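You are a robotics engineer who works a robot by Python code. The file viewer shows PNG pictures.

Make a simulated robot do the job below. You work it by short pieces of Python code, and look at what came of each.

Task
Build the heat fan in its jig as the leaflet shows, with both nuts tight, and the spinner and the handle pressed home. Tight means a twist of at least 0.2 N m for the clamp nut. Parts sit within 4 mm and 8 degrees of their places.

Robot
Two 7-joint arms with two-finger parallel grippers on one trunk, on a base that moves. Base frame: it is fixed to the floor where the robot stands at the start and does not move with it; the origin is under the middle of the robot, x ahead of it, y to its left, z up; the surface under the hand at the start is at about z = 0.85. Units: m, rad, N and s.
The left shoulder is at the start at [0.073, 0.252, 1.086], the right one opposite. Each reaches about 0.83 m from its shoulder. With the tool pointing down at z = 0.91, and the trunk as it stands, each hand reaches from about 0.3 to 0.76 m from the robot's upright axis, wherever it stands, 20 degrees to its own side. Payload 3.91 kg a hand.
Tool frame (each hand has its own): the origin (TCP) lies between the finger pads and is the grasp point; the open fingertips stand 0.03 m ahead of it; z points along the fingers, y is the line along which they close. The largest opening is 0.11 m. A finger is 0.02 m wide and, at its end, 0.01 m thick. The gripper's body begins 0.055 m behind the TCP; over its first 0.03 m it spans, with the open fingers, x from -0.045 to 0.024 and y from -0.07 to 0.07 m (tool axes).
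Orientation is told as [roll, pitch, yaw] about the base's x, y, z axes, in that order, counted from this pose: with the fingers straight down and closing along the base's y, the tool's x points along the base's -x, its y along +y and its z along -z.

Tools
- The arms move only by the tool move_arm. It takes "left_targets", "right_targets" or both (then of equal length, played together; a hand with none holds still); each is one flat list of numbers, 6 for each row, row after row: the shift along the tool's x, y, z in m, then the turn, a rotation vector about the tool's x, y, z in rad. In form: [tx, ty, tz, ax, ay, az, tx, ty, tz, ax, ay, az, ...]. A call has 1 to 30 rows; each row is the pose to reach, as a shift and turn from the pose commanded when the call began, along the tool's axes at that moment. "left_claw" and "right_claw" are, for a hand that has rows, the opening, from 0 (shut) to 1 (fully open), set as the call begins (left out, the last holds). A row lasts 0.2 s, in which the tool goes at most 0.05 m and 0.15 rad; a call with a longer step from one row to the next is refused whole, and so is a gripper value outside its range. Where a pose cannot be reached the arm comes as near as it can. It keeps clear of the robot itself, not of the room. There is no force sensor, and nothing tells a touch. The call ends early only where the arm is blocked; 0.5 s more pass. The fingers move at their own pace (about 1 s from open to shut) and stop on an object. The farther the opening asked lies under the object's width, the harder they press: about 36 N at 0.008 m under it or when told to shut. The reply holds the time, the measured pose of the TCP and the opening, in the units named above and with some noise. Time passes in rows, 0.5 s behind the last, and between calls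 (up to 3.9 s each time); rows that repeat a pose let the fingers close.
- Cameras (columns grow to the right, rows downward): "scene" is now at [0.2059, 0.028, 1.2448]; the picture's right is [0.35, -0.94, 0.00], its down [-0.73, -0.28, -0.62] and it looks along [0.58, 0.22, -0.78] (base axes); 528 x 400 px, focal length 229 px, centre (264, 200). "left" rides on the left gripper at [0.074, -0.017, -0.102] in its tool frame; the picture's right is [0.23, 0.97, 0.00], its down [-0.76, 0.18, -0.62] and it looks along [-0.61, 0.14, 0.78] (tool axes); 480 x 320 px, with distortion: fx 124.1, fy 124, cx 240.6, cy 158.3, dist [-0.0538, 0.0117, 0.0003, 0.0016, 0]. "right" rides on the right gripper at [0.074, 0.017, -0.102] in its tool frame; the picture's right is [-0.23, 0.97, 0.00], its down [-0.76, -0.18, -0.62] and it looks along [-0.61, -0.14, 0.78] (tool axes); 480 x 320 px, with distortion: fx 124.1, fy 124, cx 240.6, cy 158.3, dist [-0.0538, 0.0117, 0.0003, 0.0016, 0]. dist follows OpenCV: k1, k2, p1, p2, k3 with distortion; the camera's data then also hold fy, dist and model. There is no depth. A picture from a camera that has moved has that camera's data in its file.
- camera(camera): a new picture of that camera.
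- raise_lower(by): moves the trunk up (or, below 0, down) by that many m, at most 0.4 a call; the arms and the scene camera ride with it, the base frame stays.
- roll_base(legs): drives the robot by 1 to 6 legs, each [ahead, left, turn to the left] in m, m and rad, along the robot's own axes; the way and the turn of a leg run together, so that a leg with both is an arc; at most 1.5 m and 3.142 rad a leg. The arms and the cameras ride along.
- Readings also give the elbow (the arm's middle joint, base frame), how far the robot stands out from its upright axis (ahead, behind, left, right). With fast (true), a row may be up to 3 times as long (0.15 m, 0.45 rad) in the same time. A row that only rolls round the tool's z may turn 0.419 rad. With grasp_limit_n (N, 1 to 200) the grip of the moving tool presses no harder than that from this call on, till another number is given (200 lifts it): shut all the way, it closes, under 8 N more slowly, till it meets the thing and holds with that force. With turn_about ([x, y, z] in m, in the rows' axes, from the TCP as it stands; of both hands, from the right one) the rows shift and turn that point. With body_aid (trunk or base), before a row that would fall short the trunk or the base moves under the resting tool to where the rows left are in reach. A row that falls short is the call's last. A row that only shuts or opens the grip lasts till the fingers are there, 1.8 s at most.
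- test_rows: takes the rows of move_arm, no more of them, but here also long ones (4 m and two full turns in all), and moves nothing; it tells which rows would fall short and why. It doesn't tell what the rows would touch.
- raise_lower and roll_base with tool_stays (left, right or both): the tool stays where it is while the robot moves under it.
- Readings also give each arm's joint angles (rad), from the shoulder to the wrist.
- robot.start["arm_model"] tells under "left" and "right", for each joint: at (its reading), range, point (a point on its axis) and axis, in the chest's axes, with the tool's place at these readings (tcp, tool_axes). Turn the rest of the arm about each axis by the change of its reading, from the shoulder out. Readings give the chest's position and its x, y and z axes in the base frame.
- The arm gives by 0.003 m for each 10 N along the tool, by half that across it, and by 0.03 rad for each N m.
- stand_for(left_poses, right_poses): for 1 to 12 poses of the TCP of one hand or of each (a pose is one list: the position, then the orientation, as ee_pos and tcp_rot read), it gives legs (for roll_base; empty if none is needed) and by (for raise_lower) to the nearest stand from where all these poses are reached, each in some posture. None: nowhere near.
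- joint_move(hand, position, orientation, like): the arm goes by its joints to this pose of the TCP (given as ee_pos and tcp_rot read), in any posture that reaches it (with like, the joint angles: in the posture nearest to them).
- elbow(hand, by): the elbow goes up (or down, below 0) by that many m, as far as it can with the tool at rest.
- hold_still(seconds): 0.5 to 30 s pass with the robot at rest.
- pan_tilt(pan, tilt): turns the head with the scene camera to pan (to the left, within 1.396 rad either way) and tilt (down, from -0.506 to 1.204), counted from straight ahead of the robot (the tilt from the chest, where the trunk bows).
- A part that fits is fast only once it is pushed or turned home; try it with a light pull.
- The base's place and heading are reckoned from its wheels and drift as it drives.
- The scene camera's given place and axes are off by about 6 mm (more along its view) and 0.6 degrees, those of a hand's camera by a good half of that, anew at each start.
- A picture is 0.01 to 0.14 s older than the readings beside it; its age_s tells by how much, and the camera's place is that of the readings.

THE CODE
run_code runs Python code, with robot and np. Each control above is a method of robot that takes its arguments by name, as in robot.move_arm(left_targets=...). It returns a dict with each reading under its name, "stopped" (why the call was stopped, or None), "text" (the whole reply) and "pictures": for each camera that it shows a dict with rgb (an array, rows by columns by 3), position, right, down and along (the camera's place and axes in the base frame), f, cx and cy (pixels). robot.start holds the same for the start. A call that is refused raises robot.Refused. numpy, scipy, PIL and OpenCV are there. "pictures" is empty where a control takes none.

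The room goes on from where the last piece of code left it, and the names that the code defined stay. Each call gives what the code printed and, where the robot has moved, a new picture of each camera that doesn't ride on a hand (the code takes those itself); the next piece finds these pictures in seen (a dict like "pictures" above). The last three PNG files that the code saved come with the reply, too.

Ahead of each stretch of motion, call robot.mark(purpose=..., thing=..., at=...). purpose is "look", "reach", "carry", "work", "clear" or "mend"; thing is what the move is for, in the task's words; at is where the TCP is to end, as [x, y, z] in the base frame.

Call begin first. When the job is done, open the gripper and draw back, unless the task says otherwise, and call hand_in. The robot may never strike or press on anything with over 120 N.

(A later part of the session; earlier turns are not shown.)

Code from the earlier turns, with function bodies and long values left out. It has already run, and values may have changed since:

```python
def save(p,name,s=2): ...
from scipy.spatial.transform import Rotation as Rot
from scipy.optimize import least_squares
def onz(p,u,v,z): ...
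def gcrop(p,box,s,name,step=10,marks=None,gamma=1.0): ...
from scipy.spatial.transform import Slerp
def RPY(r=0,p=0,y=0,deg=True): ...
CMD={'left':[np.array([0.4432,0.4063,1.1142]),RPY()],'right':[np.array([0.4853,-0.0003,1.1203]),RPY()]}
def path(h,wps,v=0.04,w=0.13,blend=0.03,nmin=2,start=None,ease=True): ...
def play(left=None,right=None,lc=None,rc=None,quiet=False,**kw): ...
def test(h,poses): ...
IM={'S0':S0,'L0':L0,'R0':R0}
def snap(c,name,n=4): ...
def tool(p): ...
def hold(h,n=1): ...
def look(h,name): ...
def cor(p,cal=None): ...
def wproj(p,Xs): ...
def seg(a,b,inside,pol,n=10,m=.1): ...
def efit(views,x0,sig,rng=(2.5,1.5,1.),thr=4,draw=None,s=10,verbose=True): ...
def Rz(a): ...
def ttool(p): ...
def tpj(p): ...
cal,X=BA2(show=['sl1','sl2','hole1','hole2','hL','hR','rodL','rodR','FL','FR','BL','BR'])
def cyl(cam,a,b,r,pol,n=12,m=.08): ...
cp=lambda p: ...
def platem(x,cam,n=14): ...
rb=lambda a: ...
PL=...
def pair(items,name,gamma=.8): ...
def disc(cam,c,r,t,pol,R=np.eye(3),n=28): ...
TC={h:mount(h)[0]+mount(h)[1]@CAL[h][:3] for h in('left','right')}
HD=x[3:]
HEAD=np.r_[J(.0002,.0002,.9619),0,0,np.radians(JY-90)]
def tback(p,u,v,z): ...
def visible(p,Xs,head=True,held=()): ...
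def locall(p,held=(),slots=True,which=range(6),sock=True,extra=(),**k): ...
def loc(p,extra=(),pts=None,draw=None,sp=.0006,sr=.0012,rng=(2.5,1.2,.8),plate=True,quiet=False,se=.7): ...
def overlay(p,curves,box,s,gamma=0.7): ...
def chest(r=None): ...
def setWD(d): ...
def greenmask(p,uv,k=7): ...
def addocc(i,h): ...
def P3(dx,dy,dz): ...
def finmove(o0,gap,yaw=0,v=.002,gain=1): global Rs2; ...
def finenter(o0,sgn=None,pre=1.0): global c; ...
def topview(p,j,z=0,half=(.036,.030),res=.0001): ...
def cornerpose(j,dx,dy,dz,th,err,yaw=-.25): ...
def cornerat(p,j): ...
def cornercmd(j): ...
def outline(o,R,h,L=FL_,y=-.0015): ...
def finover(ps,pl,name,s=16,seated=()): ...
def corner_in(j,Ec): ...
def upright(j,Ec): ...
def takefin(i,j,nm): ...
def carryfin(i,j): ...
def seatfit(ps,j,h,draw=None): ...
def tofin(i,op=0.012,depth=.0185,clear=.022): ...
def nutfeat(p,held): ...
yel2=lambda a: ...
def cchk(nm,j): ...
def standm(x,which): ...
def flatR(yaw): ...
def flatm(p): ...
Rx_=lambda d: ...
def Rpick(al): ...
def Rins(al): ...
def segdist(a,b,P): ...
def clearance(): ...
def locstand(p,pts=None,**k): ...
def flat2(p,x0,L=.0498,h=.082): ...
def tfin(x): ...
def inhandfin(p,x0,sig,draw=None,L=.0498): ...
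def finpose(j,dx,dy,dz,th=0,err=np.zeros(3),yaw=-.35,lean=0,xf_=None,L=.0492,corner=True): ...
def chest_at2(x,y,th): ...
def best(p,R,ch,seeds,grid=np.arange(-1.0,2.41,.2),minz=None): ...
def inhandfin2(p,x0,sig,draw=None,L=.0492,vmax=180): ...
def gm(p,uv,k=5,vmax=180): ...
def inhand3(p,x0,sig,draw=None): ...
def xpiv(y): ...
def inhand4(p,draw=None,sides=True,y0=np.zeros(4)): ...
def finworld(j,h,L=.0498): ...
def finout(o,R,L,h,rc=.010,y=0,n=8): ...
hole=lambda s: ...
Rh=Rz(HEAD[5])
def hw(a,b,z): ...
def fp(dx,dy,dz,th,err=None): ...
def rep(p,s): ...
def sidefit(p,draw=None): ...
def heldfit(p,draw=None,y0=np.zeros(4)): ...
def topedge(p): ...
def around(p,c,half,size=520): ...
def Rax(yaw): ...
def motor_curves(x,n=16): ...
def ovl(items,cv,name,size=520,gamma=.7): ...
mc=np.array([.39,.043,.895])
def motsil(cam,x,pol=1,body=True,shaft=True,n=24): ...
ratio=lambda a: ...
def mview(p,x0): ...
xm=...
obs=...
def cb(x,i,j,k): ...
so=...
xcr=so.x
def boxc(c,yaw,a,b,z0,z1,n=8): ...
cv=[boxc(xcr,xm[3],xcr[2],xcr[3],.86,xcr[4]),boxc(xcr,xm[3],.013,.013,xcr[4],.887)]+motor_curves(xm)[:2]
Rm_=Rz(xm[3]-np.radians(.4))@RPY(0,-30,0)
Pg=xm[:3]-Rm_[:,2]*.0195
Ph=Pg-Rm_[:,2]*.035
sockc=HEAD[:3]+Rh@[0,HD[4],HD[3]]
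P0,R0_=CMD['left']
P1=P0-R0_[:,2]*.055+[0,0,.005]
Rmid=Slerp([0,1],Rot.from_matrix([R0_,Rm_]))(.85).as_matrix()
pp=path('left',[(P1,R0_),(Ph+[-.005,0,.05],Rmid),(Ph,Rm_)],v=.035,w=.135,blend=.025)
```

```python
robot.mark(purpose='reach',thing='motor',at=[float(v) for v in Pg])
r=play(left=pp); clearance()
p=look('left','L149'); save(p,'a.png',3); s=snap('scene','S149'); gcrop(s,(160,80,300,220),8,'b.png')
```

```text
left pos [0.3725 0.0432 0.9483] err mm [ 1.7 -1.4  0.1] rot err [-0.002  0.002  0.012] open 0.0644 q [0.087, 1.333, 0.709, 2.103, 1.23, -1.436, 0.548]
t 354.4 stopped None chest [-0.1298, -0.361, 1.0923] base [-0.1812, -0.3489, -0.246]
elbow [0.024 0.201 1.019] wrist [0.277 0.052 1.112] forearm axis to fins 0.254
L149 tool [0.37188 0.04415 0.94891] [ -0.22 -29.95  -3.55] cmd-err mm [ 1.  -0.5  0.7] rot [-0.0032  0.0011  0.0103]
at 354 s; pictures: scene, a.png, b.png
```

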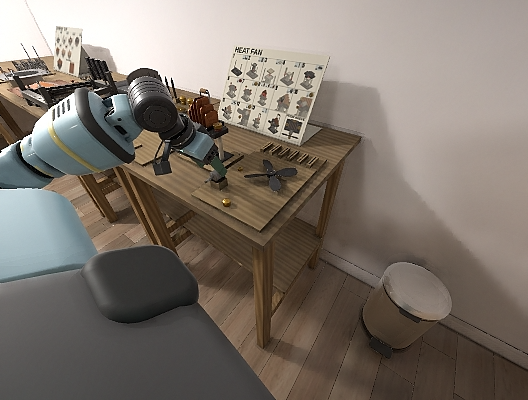

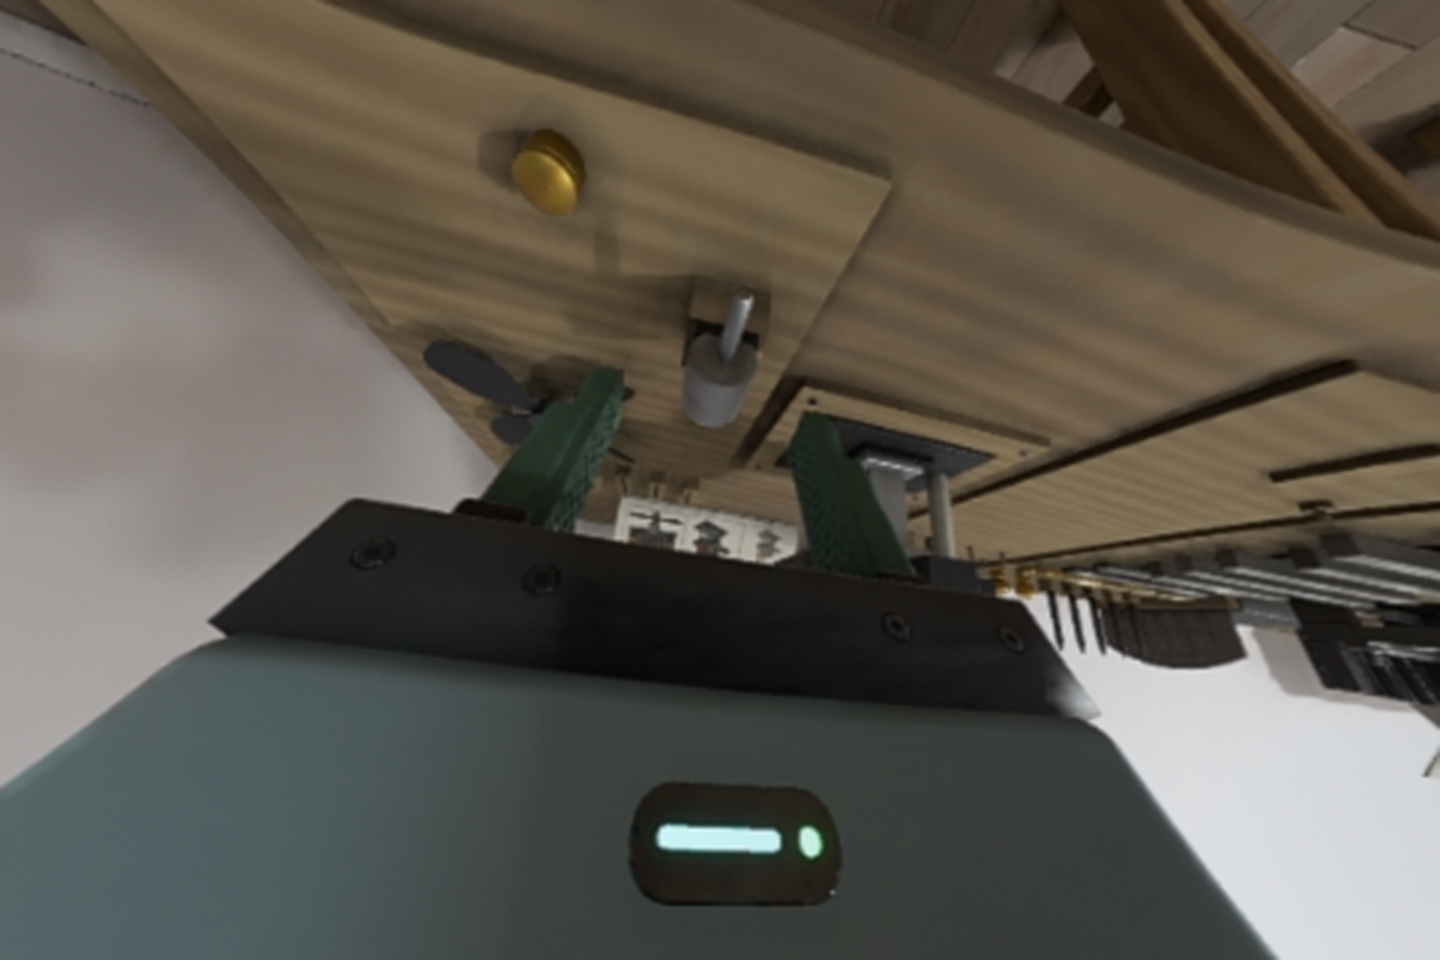

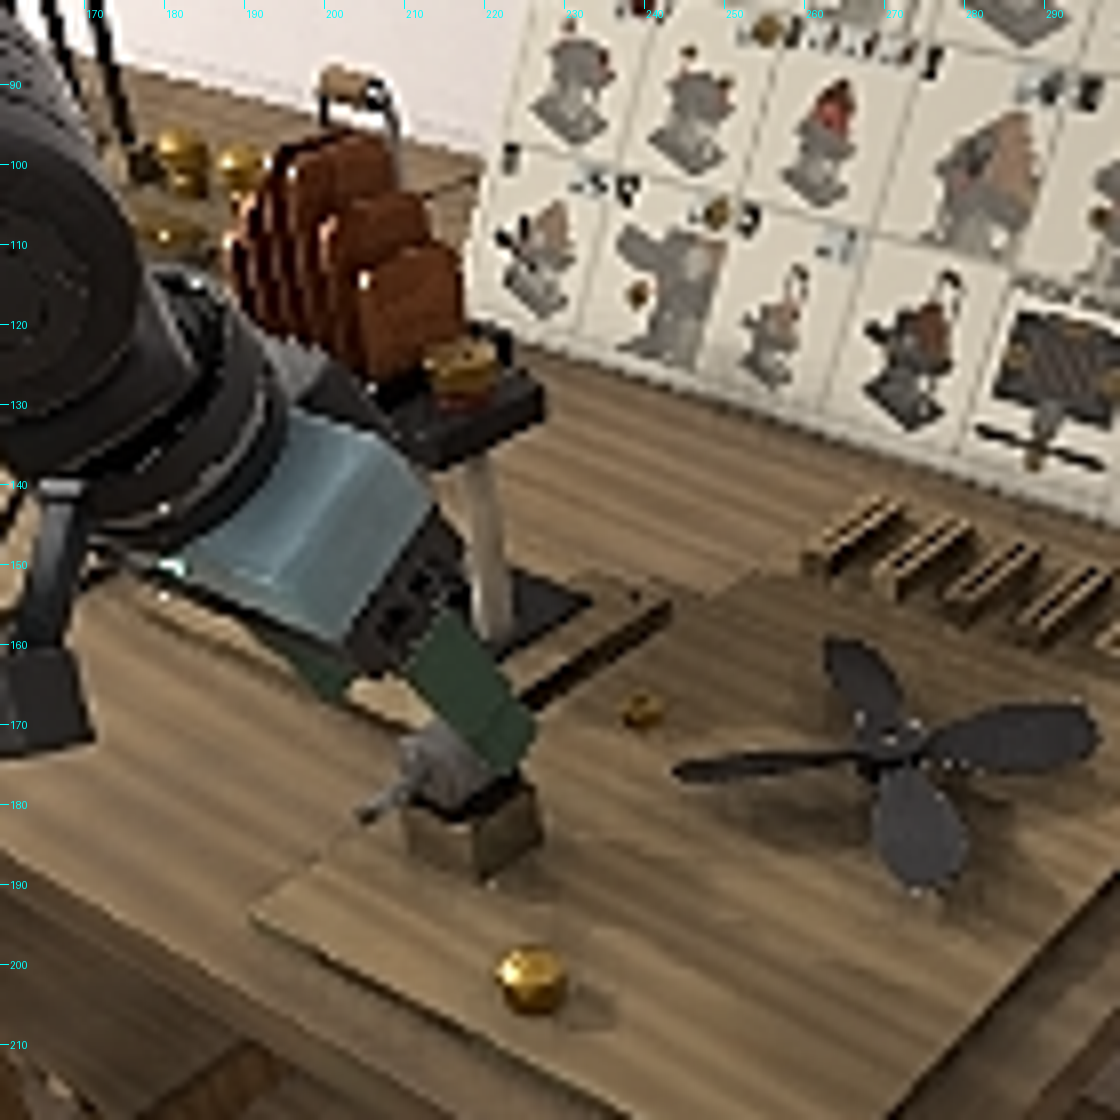

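```python
p=L149
M=motsil(cp(p),xm); M=M[M[:,2]>xm[2]-.006]
Mp=platem(PL,cp(p),24); Mp=Mp[visible(p,Mp[:,:3])&greenmask(p,wproj(p,Mp[:,:3]),5)]
loc(p,[(ratio,M),(rb,Mp)],plate=False,sp=.002,sr=.002,rng=(2.5,1.5,1))
cv=[boxc(xcr,xm[3],xcr[2],xcr[3],.86,xcr[4],n=5),M[:,:3],Mp[:,:3],[X['FR'],X['FL'],X['BR'],X['tipshaft']],motor_curves(xm)[1]]
overlay(p,cv,(210,85,350,165),11,gamma=.5).save('a.png'); gcrop(p,(220,85,270,150),20,'b.png',gamma=.5,step=5); gcrop(p,(160,35,210,80),20,'c.png',gamma=.7,step=5)
```

```text
L149 shift [-0.4 -1.2  0.2] [-0.0005  0.0002  0.0009] n [46, 34] med px 0.17 
  true tool [0.37143 0.04299 0.94913] [ -0.25 -29.94  -3.49] minus cmd [ 0.6 -1.6  0.9]
at 354 s; pictures: a.png, b.png, c.png
```

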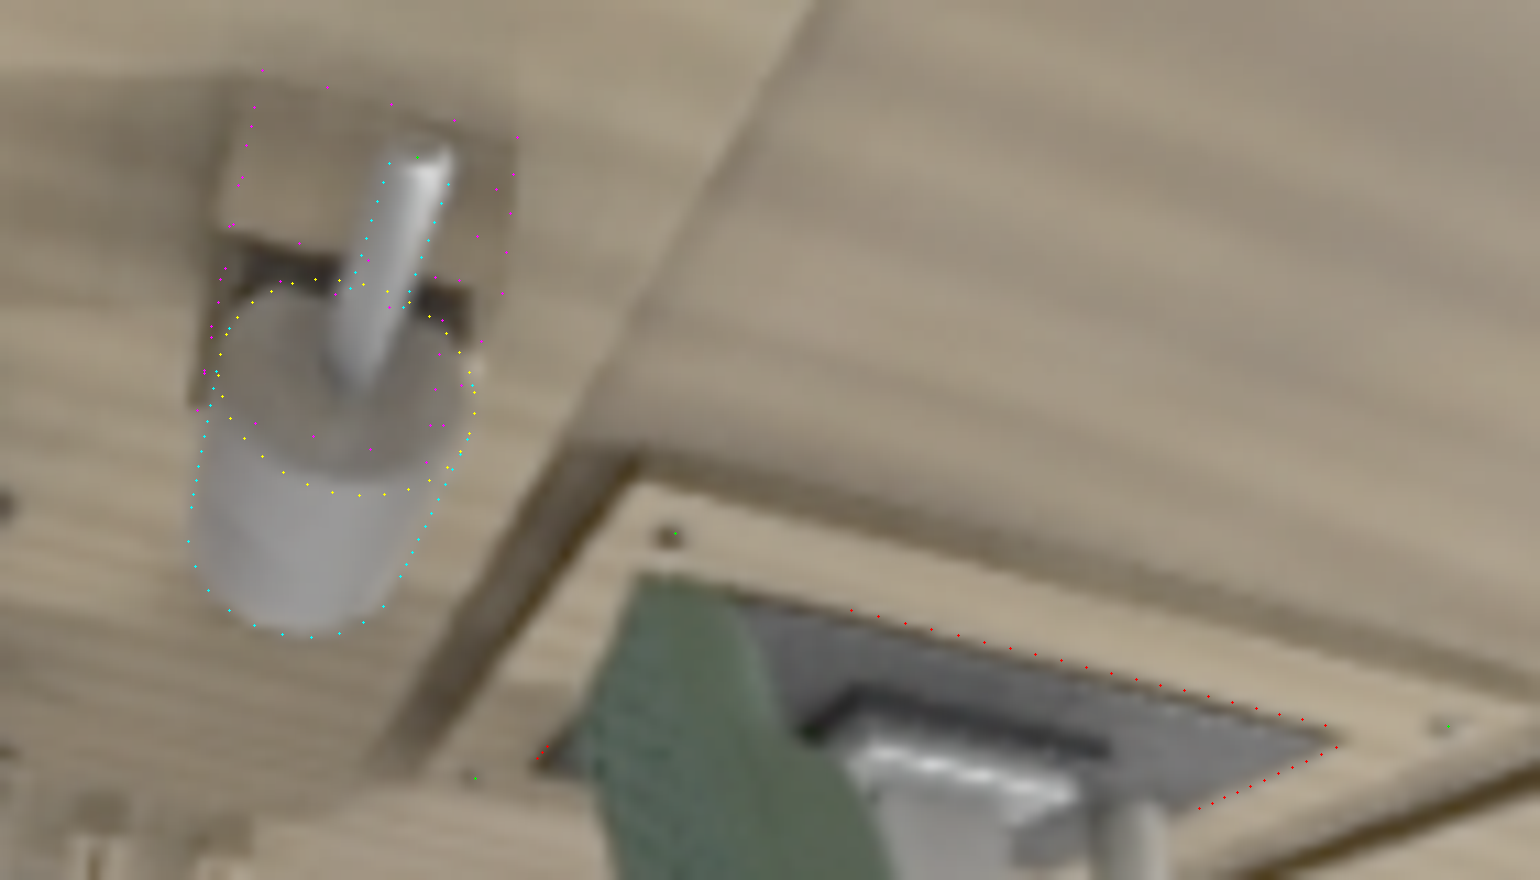

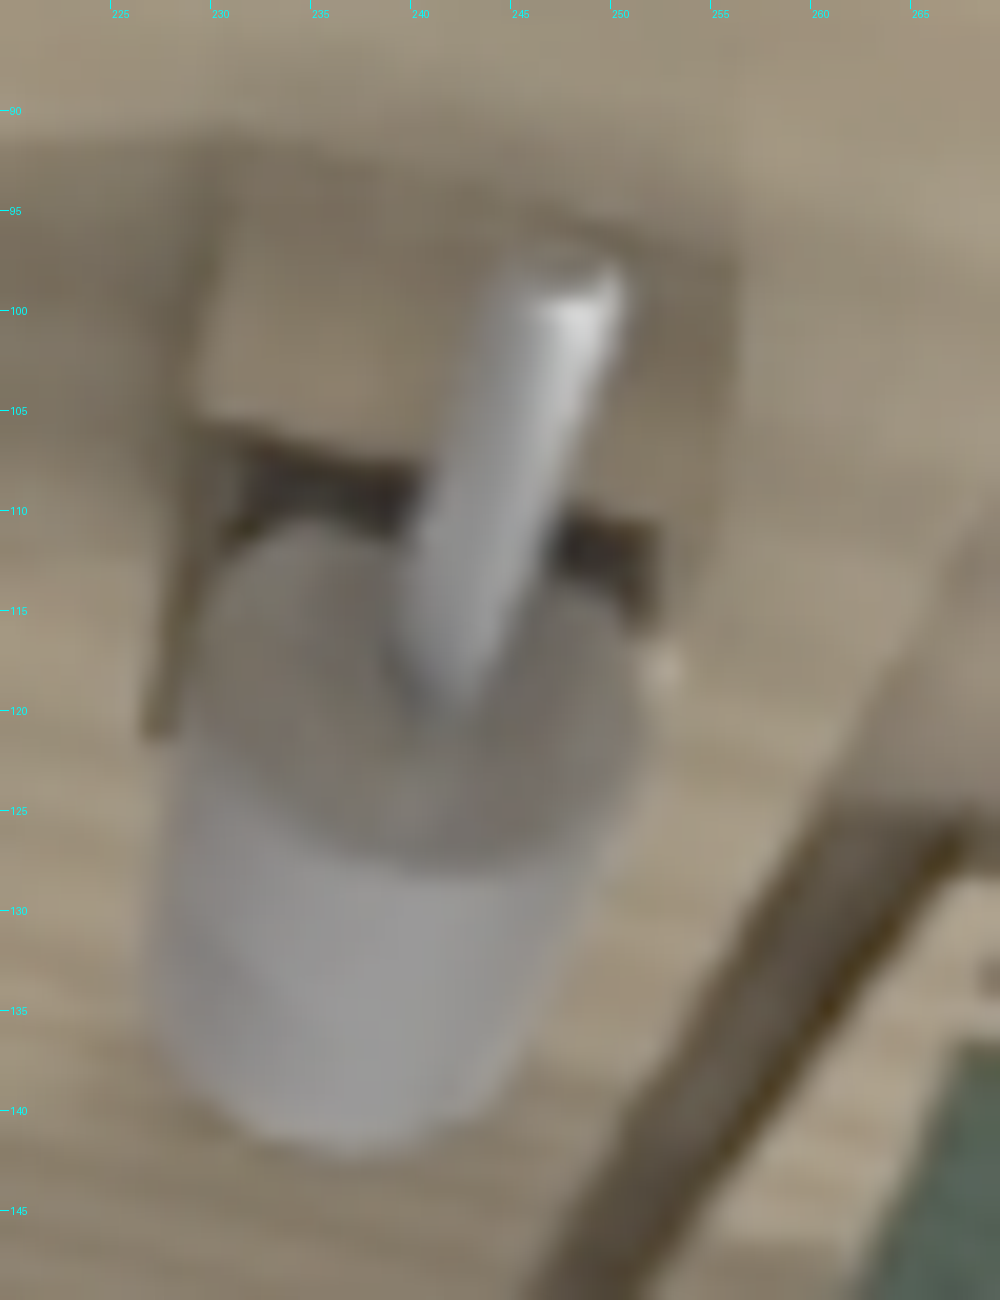

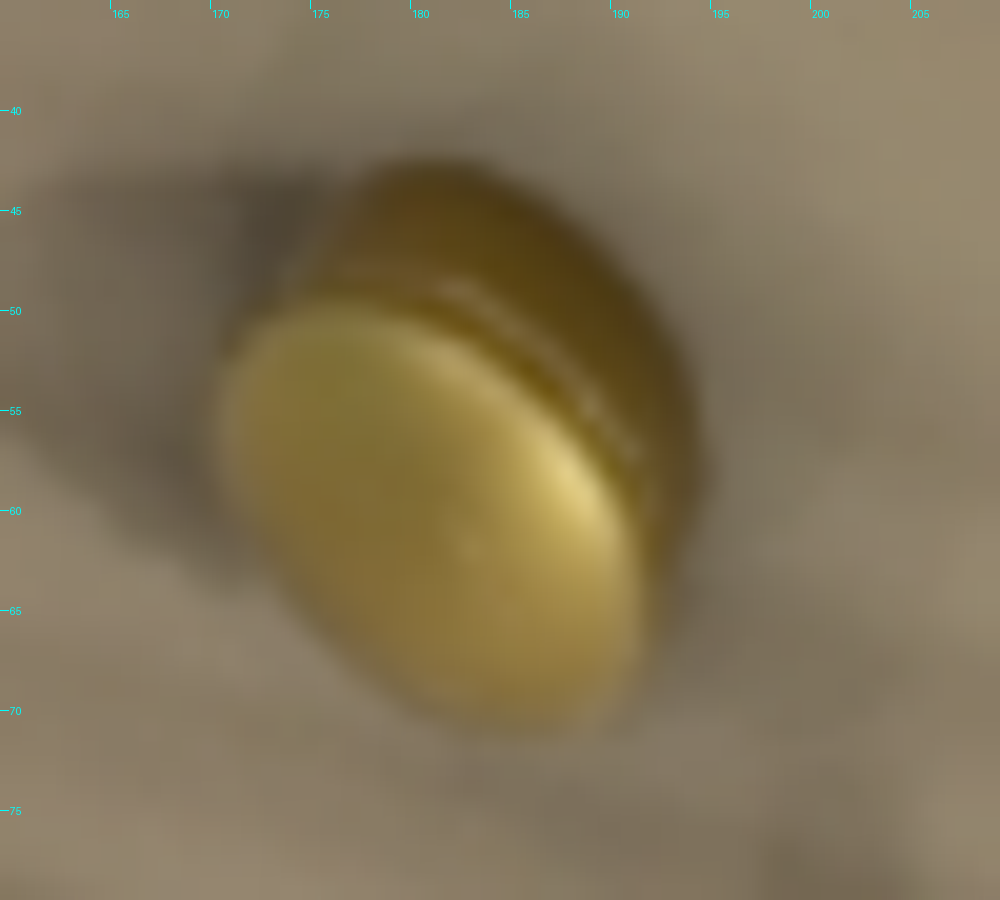

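```python
Em=np.array([.0004,-.0016,.0007]); Rm2=Rz(np.radians(-4.2-.75))@RPY(0,-30,0)
Pg=xm[:3]+[0,.0001,0]-Rm2[:,2]*.019
pp=path('left',[(Pg-Em,Rm2)],v=.013); r=play(left=pp,lc=.040,quiet=True)
p=look('left','L150')
M=motsil(cp(p),xm); M=M[(M[:,2]>xm[2]-.006)]; M=M[greenmask(p,wproj(p,M[:,:3]),5)]
Mp=platem(PL,cp(p),24); Mp=Mp[visible(p,Mp[:,:3])&greenmask(p,wproj(p,Mp[:,:3]),5)]
loc(p,[(ratio,M),(rb,Mp)],plate=False,sp=.002,sr=.002,rng=(2.5,1.5,1))
a,b=ttool(p); print('motor centre in tool',b.T@(xm[:3]-a))
gcrop(p,(200,85,290,185),11,'a.png',gamma=.5,marks=wproj(p,M[:,:3]))
```

```text
L150 tool [0.39004 0.0446  0.91827] [ -0.28 -29.99  -4.36] cmd-err mm [ 1.9 -0.5  1.5] rot [-0.0042  0.0005  0.0078]
L150 shift [-0.4 -1.1 -0.3] [-0.0013  0.0007 -0.0003] n [42, 35] med px 0.22 
  true tool [0.38962 0.0434  0.9179 ] [ -0.37 -29.95  -4.34] minus cmd [ 1.5 -1.7  1.1]
motor centre in tool [ 0.00113 -0.00003  0.01884]
at 356 s; pictures: scene, a.png
```

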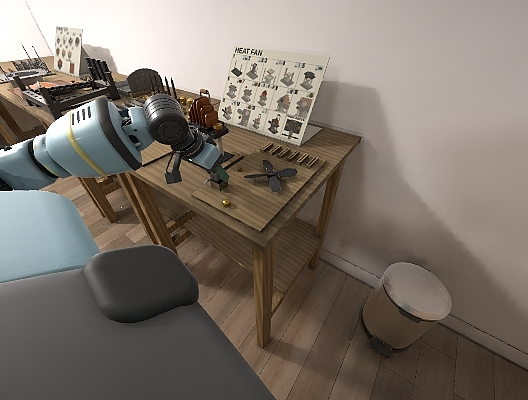

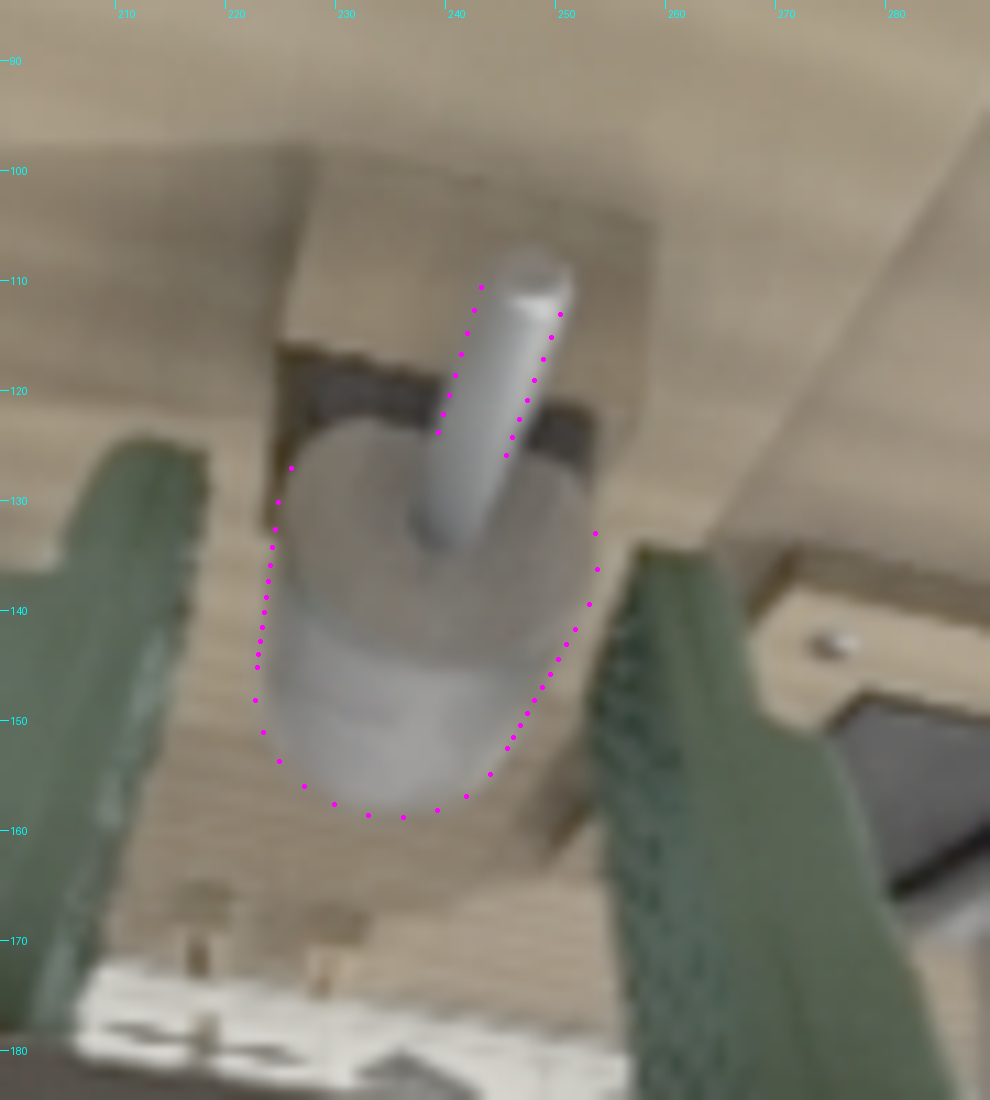

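```python
r=play(left=hold('left'),lc=0,grasp_limit_n=30)
p=look('left','L151')
robot.mark(purpose='carry',thing='motor',at=[float(v) for v in sockc+[0,0,.017]-Rm2[:,2]*.019])
r=play(left=path('left',[(CMD['left'][0]+[0,0,.034],None)],v=.012))
p=look('left','L152'); s=snap('scene','S152',8)
pair([(L151,(205,80,275,170),10),(p,(205,80,275,170),10)],'a.png',gamma=.5); gcrop(s,(195,150,245,195),20,'b.png',gamma=.7)
```

```text
left pos [0.3883 0.0437 0.9169] err mm [ 0.1 -1.4  0.1] rot err [-0.004 -0.     0.009] open 0.0267 q [0.054, 1.379, 0.604, 2.042, 1.206, -1.29, 0.545]
t 356.6 stopped None chest [-0.1306, -0.3618, 1.095] base [-0.1812, -0.3489, -0.246]
L151 tool [0.39003 0.04461 0.91826] [ -0.31 -29.99  -4.33] cmd-err mm [ 1.9 -0.5  1.5] rot [-0.0046  0.0006  0.0081]
left pos [0.3888 0.0443 0.952 ] err mm [ 0.6 -0.8  1.2] rot err [-0.004 -0.     0.009] open 0.0267 q [0.096, 1.401, 0.66, 2.037, 1.264, -1.37, 0.532]
t 358.0 stopped None chest [-0.1306, -0.3617, 1.095] base [-0.1812, -0.3489, -0.246]
L152 tool [0.38939 0.04482 0.95238] [ -0.33 -30.05  -4.36] cmd-err mm [ 1.2 -0.3  1.6] rot [-0.005  -0.0004  0.0075]
at 358 s; pictures: scene, a.png, b.png
```

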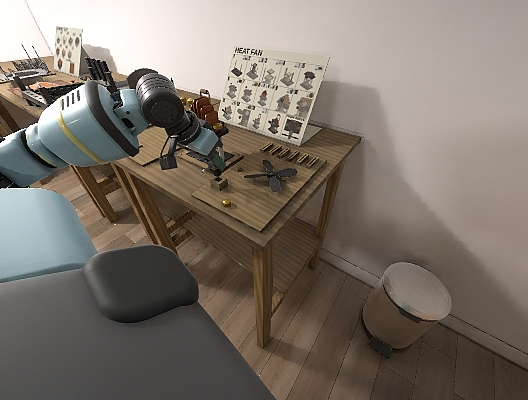

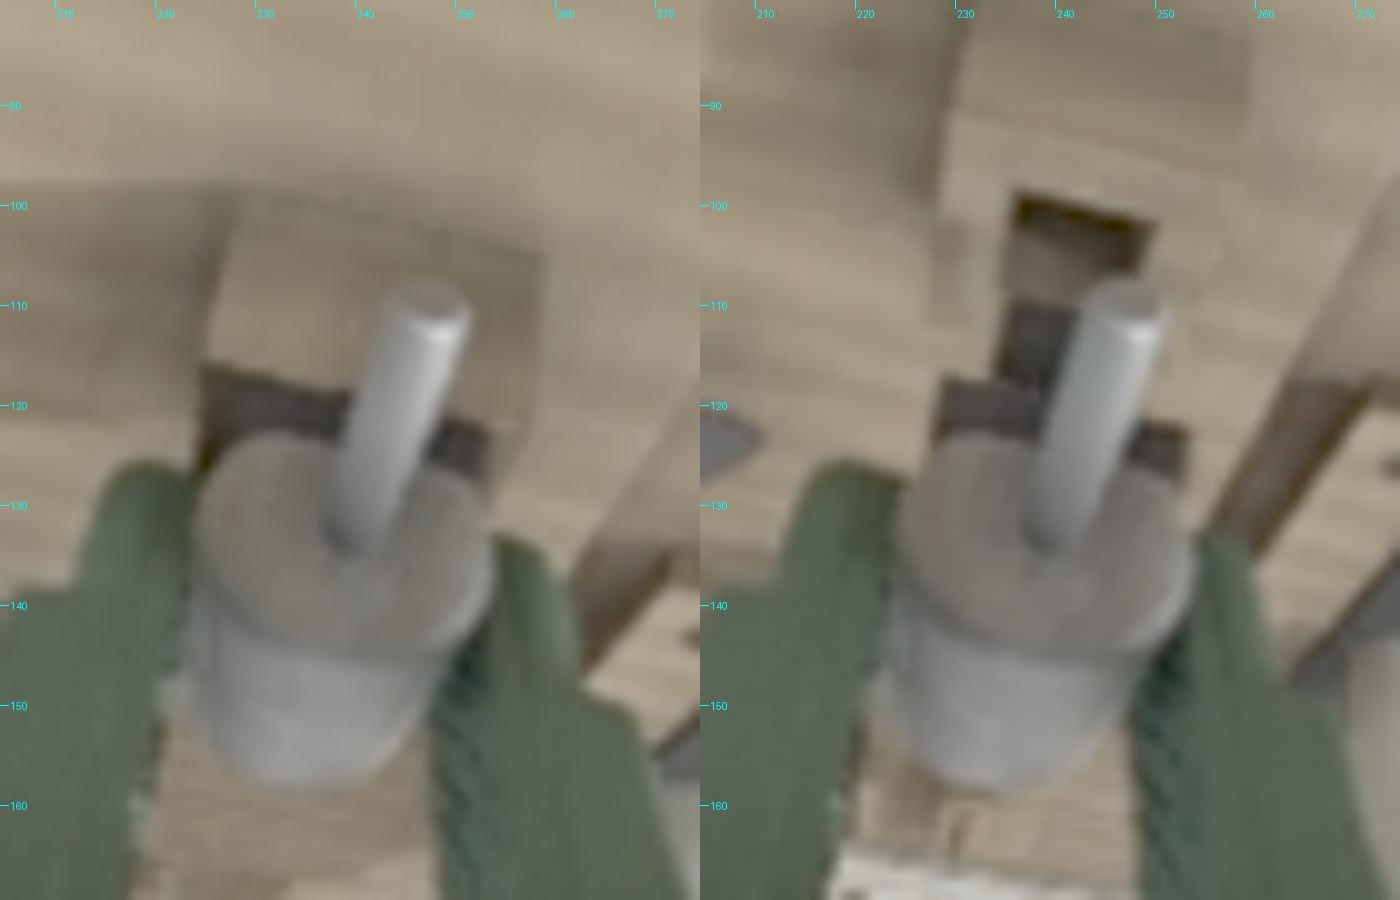

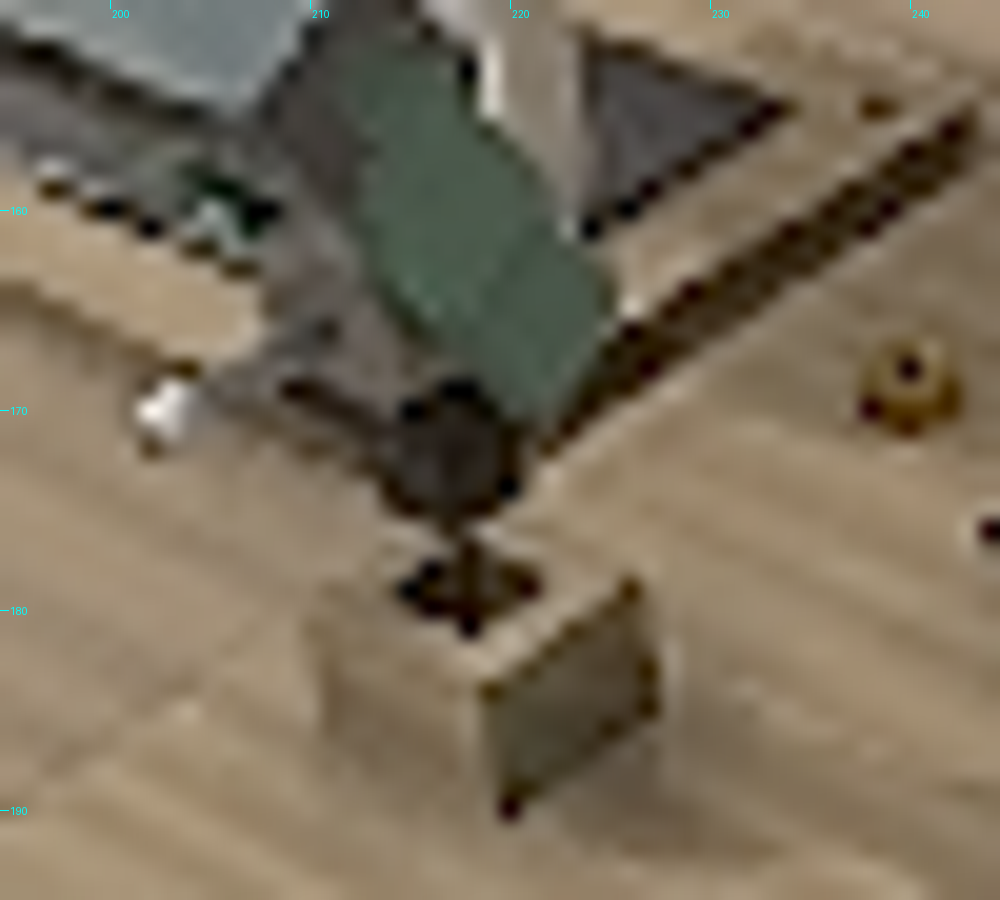

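```python
p=L152
Mp=platem(PL,cp(p),24); Mp=Mp[visible(p,Mp[:,:3])&greenmask(p,wproj(p,Mp[:,:3]),5)]
a0,b0_t=ttool(L150); a1,b1=tool(L150); 
loc(p,[(rb,Mp)],plate=False,sp=.001,sr=.001,rng=(2.5,1.5,1))
gcrop(p,(222,90,262,130),30,'a.png',gamma=.5,step=2)
for z in (.882,.884,.886):
    A=onz(cor(p),235.3,98.3,z);B=onz(cor(p),250.3,101.5,z); print(z,Rz(-xm[3])@(A-xm[:3]),Rz(-xm[3])@(B-xm[:3]))
img=p['rgb'].astype(float)
for v in range(104,121): print(v,' '.join('%3d'%k for k in (img[v,225:253,0]-img[v,225:253,2])))
print()
for v in range(104,121): print(v,' '.join('%3d'%k for k in img[v,225:253,1]))
```

```text
L152 shift [-0.6 -0.5 -0.5] [ 0.      0.0001 -0.    ] n [43] med px 0.09 
  true tool [0.38878 0.04434 0.95186] [ -0.33 -30.04  -4.36] minus cmd [ 0.6 -0.8  1.1]
0.882 [-0.00665 -0.0091  -0.01901] [-0.00728  0.00899 -0.01901]
0.884 [-0.0085  -0.00911 -0.01701] [-0.00912  0.00868 -0.01701]
0.886 [-0.01035 -0.00911 -0.01501] [-0.01096  0.00837 -0.01501]
104  33  31  29  26  25  25  26  29  29  25  21  17  14  13  12  11  10  11  10  10   8   8   8  11  16  24  29  32
105  35  34  30  28  26  26  27  29  28  25  20  17  14  14  13  14  13  11  11   9   9   9   9  11  18  25  30  32
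106  37  35  33  30  28  27  28  29  28  25  20  18  15  15  14  14  13  12  12  11  10  10  10  13  19  24  28  30
107  38  37  34  31  28  27  29  30  28  24  20  16  16  16  16  15  14  14  12  12  11  11  11  14  20  24  27  28
108  39  38  35  31  28  28  29  30  29  24  20  17  15  15  15  15  14  14  13  12  11  11  11  14  17  22  26  28
109  39  37  34  31  29  29  30  31  29  25  20  15  13  13  13  13  13  12  12  11  10  11  11  12  15  18  24  28
110  39  37  34  32  32  31  31  32  30  25  18  12  10   8   9  10  10  10   8   8   8   8  10   9  12  15  21  27
111  39  36  35  33  33  32  33  32  30  25  16   9   6   5   6   6   7   5   4   4   5   5   6   6   8  10  18  26
112  38  38  36  35  34  34  33  32  30  23  14   7   4   4   3   4   4   3   1   1   1   2   2   2   3   8  17  26
113  38  38  37  36  37  36  35  33  30  22  13   6   4   3   3   3   2   1   0  -2  -1  -1  -1  -1   0   7  17  29
114  38  38  37  38  37  37  36  34  29  21  12   6   2   2   3   1   0  -1  -3  -2  -2  -2  -3  -2   0   9  22  32
115  39  38  38  36  36  35  36  34  27  18  10   5   3   2   2   1  -1  -4  -4  -4  -2  -3  -3  -3   3  13  26  34
116  39  39  37  35  33  32  31  31  24  17   8   4   3   2   2   1  -1  -3  -4  -4  -4  -3  -3  -1   6  18  29  36
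117  40  38  36  32  25  23  24  23  19  12   6   4   2   2   2   1  -1  -3  -3  -4  -4  -3  -2   2  11  23  33  37
118  40  38  34  27  20  14  13  13  12   8   5   4   2   3   2   1   0  -2  -3  -3  -3  -4   0   6  17  28  36  38
119  40  37  32  23  14   8   6   6   6   5   3   3   3   2   2   1   1  -1  -2  -3  -4  -3   2   9  21  32  36  39
120  39  37  30  20  12   6   5   5   4   2   2   2   2   2   1   2   1  -1  -2  -3  -4  -3   2  11  22  30  35  37

104  81  77  68  58  56  58  64  73  74  69  48  34  33  32  26  22  18  16  16  14  12  10   8  14  30  66  82  83
105  82  81  74  59  58  60  66  76  76  67  44  34  35  35  36  30  26  22  19  16  14  12  10  15  38  74  84  84
106  83  82  78  64  62  64  72  78  77  68  43  37  37  38  37  34  29  26  24  18  14  11  10  20  50  74  76  80
107  86  84  81  68  67  69  75  81  78  65  42  38  39  39  38  35  32  30  27  22  24  26  28  34  58  71  71  75
108  90  88  82  69  68  70  76  83  81  65  43  39  40  40  38  37  34  32  32  40  50  56  60  60  66  69  70  72
109  95  93  83  70  70  72  78  82  82  74  52  35  34  38  40  37  35  35  43  57  59  60  62  62  62  66  75  76
110  96  95  85  73  72  72  78  83  83  74  44  22  19  22  26  27  31  37  56  64  65  61  60  60  59  64  85  81
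111  94  94  83  74  75  74  76  82  84  70  36  16  15  16  17  16  17  25  53  68  73  72  68  64  65  75 100  90
112  92  93  88  82  80  78  77  83  82  66  30  16  17  18  17  16  16  33  62  72  78  92 105 113 121 116 105  90
113  90  93  94  93  92  90  87  86  83  60  25  16  18  18  17  16  19  41  67  74  79  90 114 153 170 138 102  91
114  88  89  90  89  90  89  88  88  84  50  19  16  15  16  17  15  23  53  73  77  80  89 106 132 144 121  92  90
115  90  89  88  86  86  86  86  86  78  37  13  13  14  14  14  14  29  59  75  79  83  91 107 130 134 103  84  90
116  94  94  92  90  87  86  87  84  70  28  10  11  13  13  12  16  40  70  76  80  86  95 111 128 126  90  79  92
117  99 100  98  84  57  53  72  77  65  26  11  11  10  12   8  17  45  73  78  82  90  99 116 126 118  91  86  94
118  96  98  96  72  32  22  29  31  30  25  24  16  12  13  10  25  56  72  78  84  91 103 120 123 107  94  94  96
119  89  92  91  64  27  19  20  20  21  21  20  19  19  21  15  36  67  74  79  84  94 107 121 115  98  92  95  95
120  87  88  83  52  24  21  22  22  21  21  18  18  18  16  20  43  69  74  79  85  94 110 120 104  87  89  93  94
at 358 s; pictures: a.png
```

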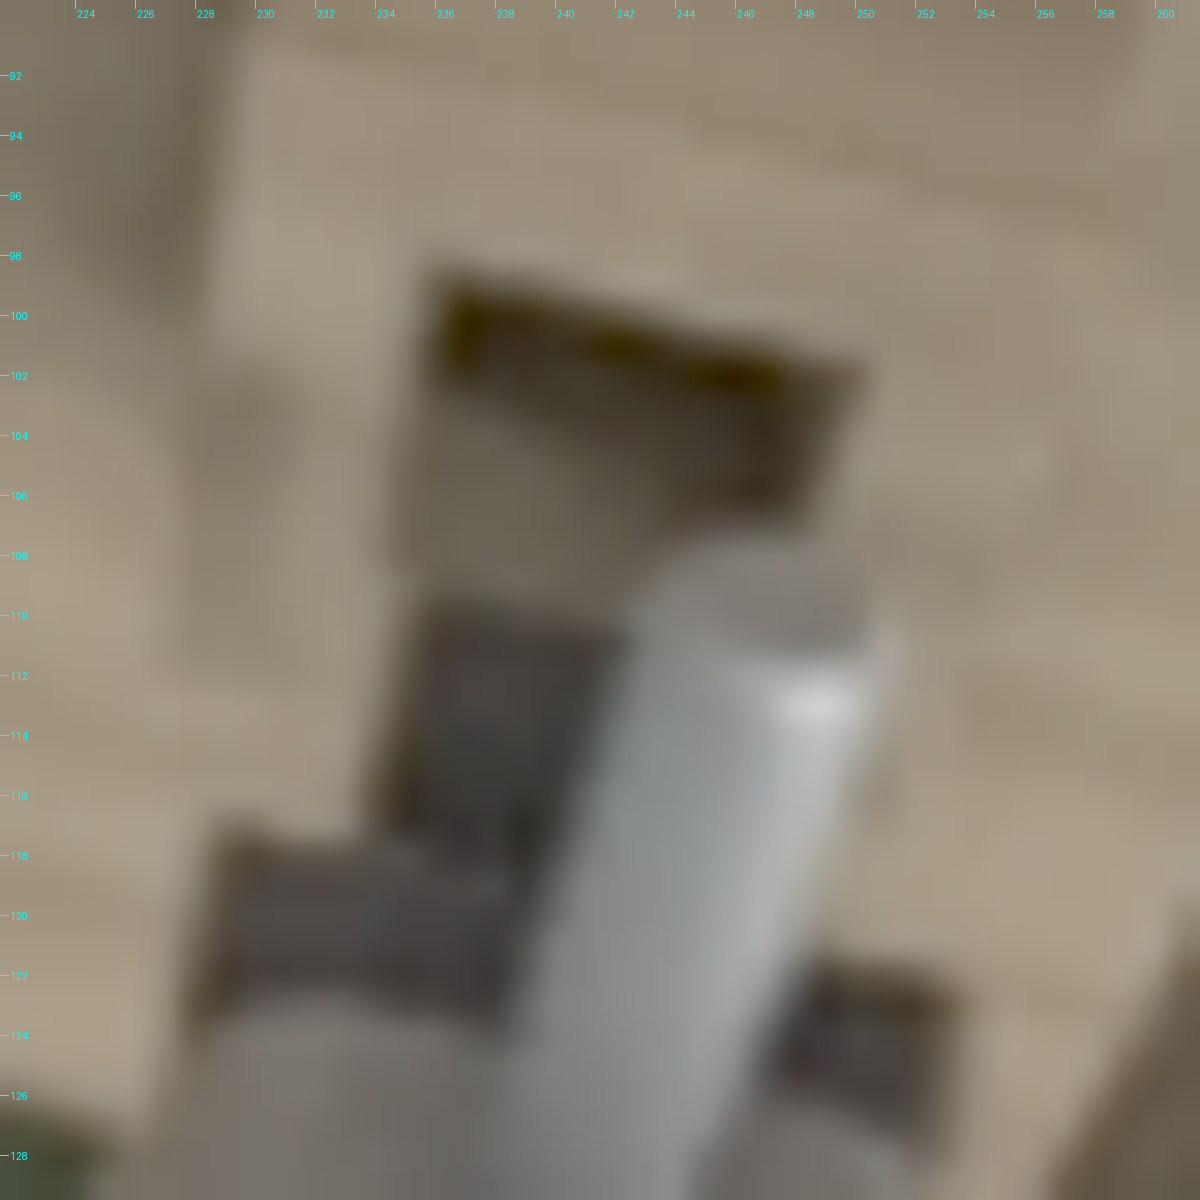

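```python
a0,bt=ttool(L150); MO=bt.T@(xm[:3]+[0,.0001,0]-a0); MR=bt.T@Rz(np.radians(-4.3)); print(MO,np.degrees(Rot.from_matrix(MR@RPY(0,-30,0)).as_rotvec()))
def tray(p,u,v):
    A=tback(p,u,v,0.0);B=tback(p,u,v,0.05); return A,(B-A)/np.linalg.norm(B-A)
def onplane(p,u,v,O,R,k,val):
    A,d=tray(p,u,v); A=R.T@(A-O); d=R.T@d; return A+d*(val-A[k])/d[k]
p=L152
for av in (-.0075,-.008,-.0085): print(av,[np.round(onplane(p,u,v,MO,MR,0,av)*1e3,2) for u,v in ((235.0,109.1),(240,110.0),(234.55,111),(233.4,115),(233.15,116.5))])
for zv in (-.016,-.0167,-.0175): print(zv,[np.round(onplane(p,u,v,MO,MR,2,zv)*1e3,2) for u,v in ((228.3,116.9),(253.4,121.7))])
print('tip',onplane(p,246.9,109.6,MO,MR,2,0)*1e3)
def msil_t(y):
    R=Rot.from_rotvec(y[3:6]).as_matrix()@MR; return motsil(TC['left'],list(MO+y[:3])+[0,.014,.0158,.031,.0027,R[:,[1,2,0]]])
def motsil(cam,x,pol=1,n=24):
    c=np.array(x[:3],float); R=Rax(x[3]) if len(x)<9 else x[8]; a=R[:,2]; r,hl,sl,sr=x[4:8]
    return np.vstack([cyl(cam,c-a*hl,c+a*hl,r,pol,10),disc(cam,c+a*hl,r,2*hl,pol,R,n=n),cyl(cam,c-a*(hl+sl),c-a*(hl+.012),sr,pol,8)])
M=msil_t(np.zeros(6)); uv=tpj(p)(0,M[:,:3])
pk=np.array([[a_,s_,z_] for a_ in (-.008,) for s_ in (-.008,.008) for z_ in (-.017,-.027,-.037)])@MR.T+MO
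gcrop(p,(215,95,265,165),16,'a.png',gamma=.5,step=5,marks=np.vstack([uv,tpj(p)(0,pk)]))
```

```text
[0.00114 0.00007 0.01884] [-0.38518 -0.0476  -0.03426]
-0.0075 [array([ -7.5 ,  -8.27, -35.16]), array([ -7.5 ,  -2.64, -35.56]), array([ -7.5 ,  -8.38, -32.37]), array([ -7.5 ,  -8.82, -26.61]), array([ -7.5 ,  -8.79, -24.55])]
-0.008 [array([ -8.  ,  -8.28, -34.69]), array([ -8.  ,  -2.68, -35.09]), array([ -8.  ,  -8.39, -31.92]), array([ -8.  ,  -8.83, -26.18]), array([ -8.  ,  -8.8 , -24.14])]
-0.0085 [array([ -8.5 ,  -8.29, -34.22]), array([ -8.5 ,  -2.72, -34.62]), array([ -8.5 ,  -8.4 , -31.47]), array([ -8.5 ,  -8.84, -25.75]), array([ -8.5 ,  -8.81, -23.72])]
-0.016 [array([-15.58, -13.54, -16.  ]), array([-16.97,  11.66, -16.  ])]
-0.0167 [array([-14.73, -13.56, -16.7 ]), array([-16.13,  11.86, -16.7 ])]
-0.0175 [array([-13.75, -13.59, -17.5 ]), array([-15.16,  12.08, -17.5 ])]
tip [-47.36825  -0.97355   0.     ]
at 358 s; pictures: a.png
```

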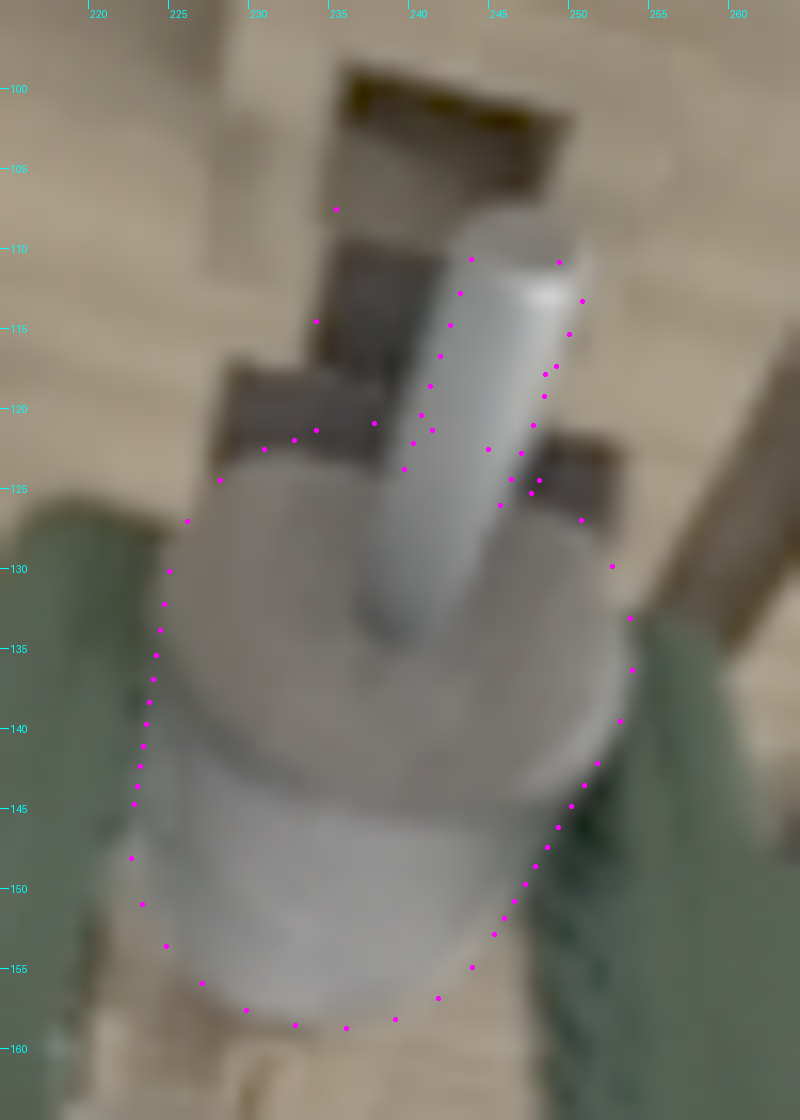

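```python
def mpose(y): return MO+MR@y[:3], MR@Rot.from_rotvec(y[3:6]).as_matrix()
def mdark(y,left=False):
    O,R=mpose(y); pw,pa,pz,gw,gz=y[6:11]; f=lambda *v:O+R@np.array(v)
    E=[seg(f(-pa,-pw+.001,pz),f(-pa,-.0088,pz),f(-pa,-.011,pz+.003),1,4),seg(f(-pa,.0075,pz),f(-pa,pw-.001,pz),f(-pa,.01,pz+.003),1,4),
       seg(f(-pa,-pw,pz+.001),f(-pa,-pw,pz+.006),f(-pa,-pw+.003,pz+.003),1,4),seg(f(-pa,pw,pz+.001),f(-pa,pw,pz+.006),f(-pa,pw-.003,pz+.003),1,4),
       seg(f(-gw,-gw,gz+.001),f(-gw,-gw,gz+.0105),f(-gw,-gw+.003,gz+.005),1,7),seg(f(-gw,-gw+.001,gz),f(-gw,-.002,gz),f(-gw,-.005,gz+.003),1,5)]
    return np.vstack(E)
def mlight(y):
    O,R=mpose(y); return motsil(TC['left'],list(O)+[0,.0138,.0158,.0312,.0028,R[:,[1,2,0]]])
ym=np.array([0,-.0004,0,0,0,0,.0125,.0158,-.0167,.0078,-.0349])
p=L152; M=mlight(ym); uv=tpj(p)(0,M[:,:3]); mk=greenmask(p,uv,4)&((uv[:,1]>140)|(np.arange(len(M))>=len(M)-16))
ym=efit([(p,'g',mdark,tpj(p)),(p,ratio,lambda y:mlight(y)[mk],tpj(p))],ym,[.0003,.001,.0003,.02,.004,.01,.001,.0005,.0005,.0001,.002],rng=(1.5,1,1),thr=3,draw='a.png')
```

```text
fit [ 0.00007 -0.00017  0.00027 -0.01859  0.00066 -0.00743  0.0129   0.01547 -0.01682  0.00776 -0.03549] sd [0.00029 0.00011 0.00018 0.00522 0.00398 0.00336 0.00011 0.00041 0.00034 0.0001  0.00031] n [28, 19] rms px 0.27
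at 358 s; pictures: a.png
```

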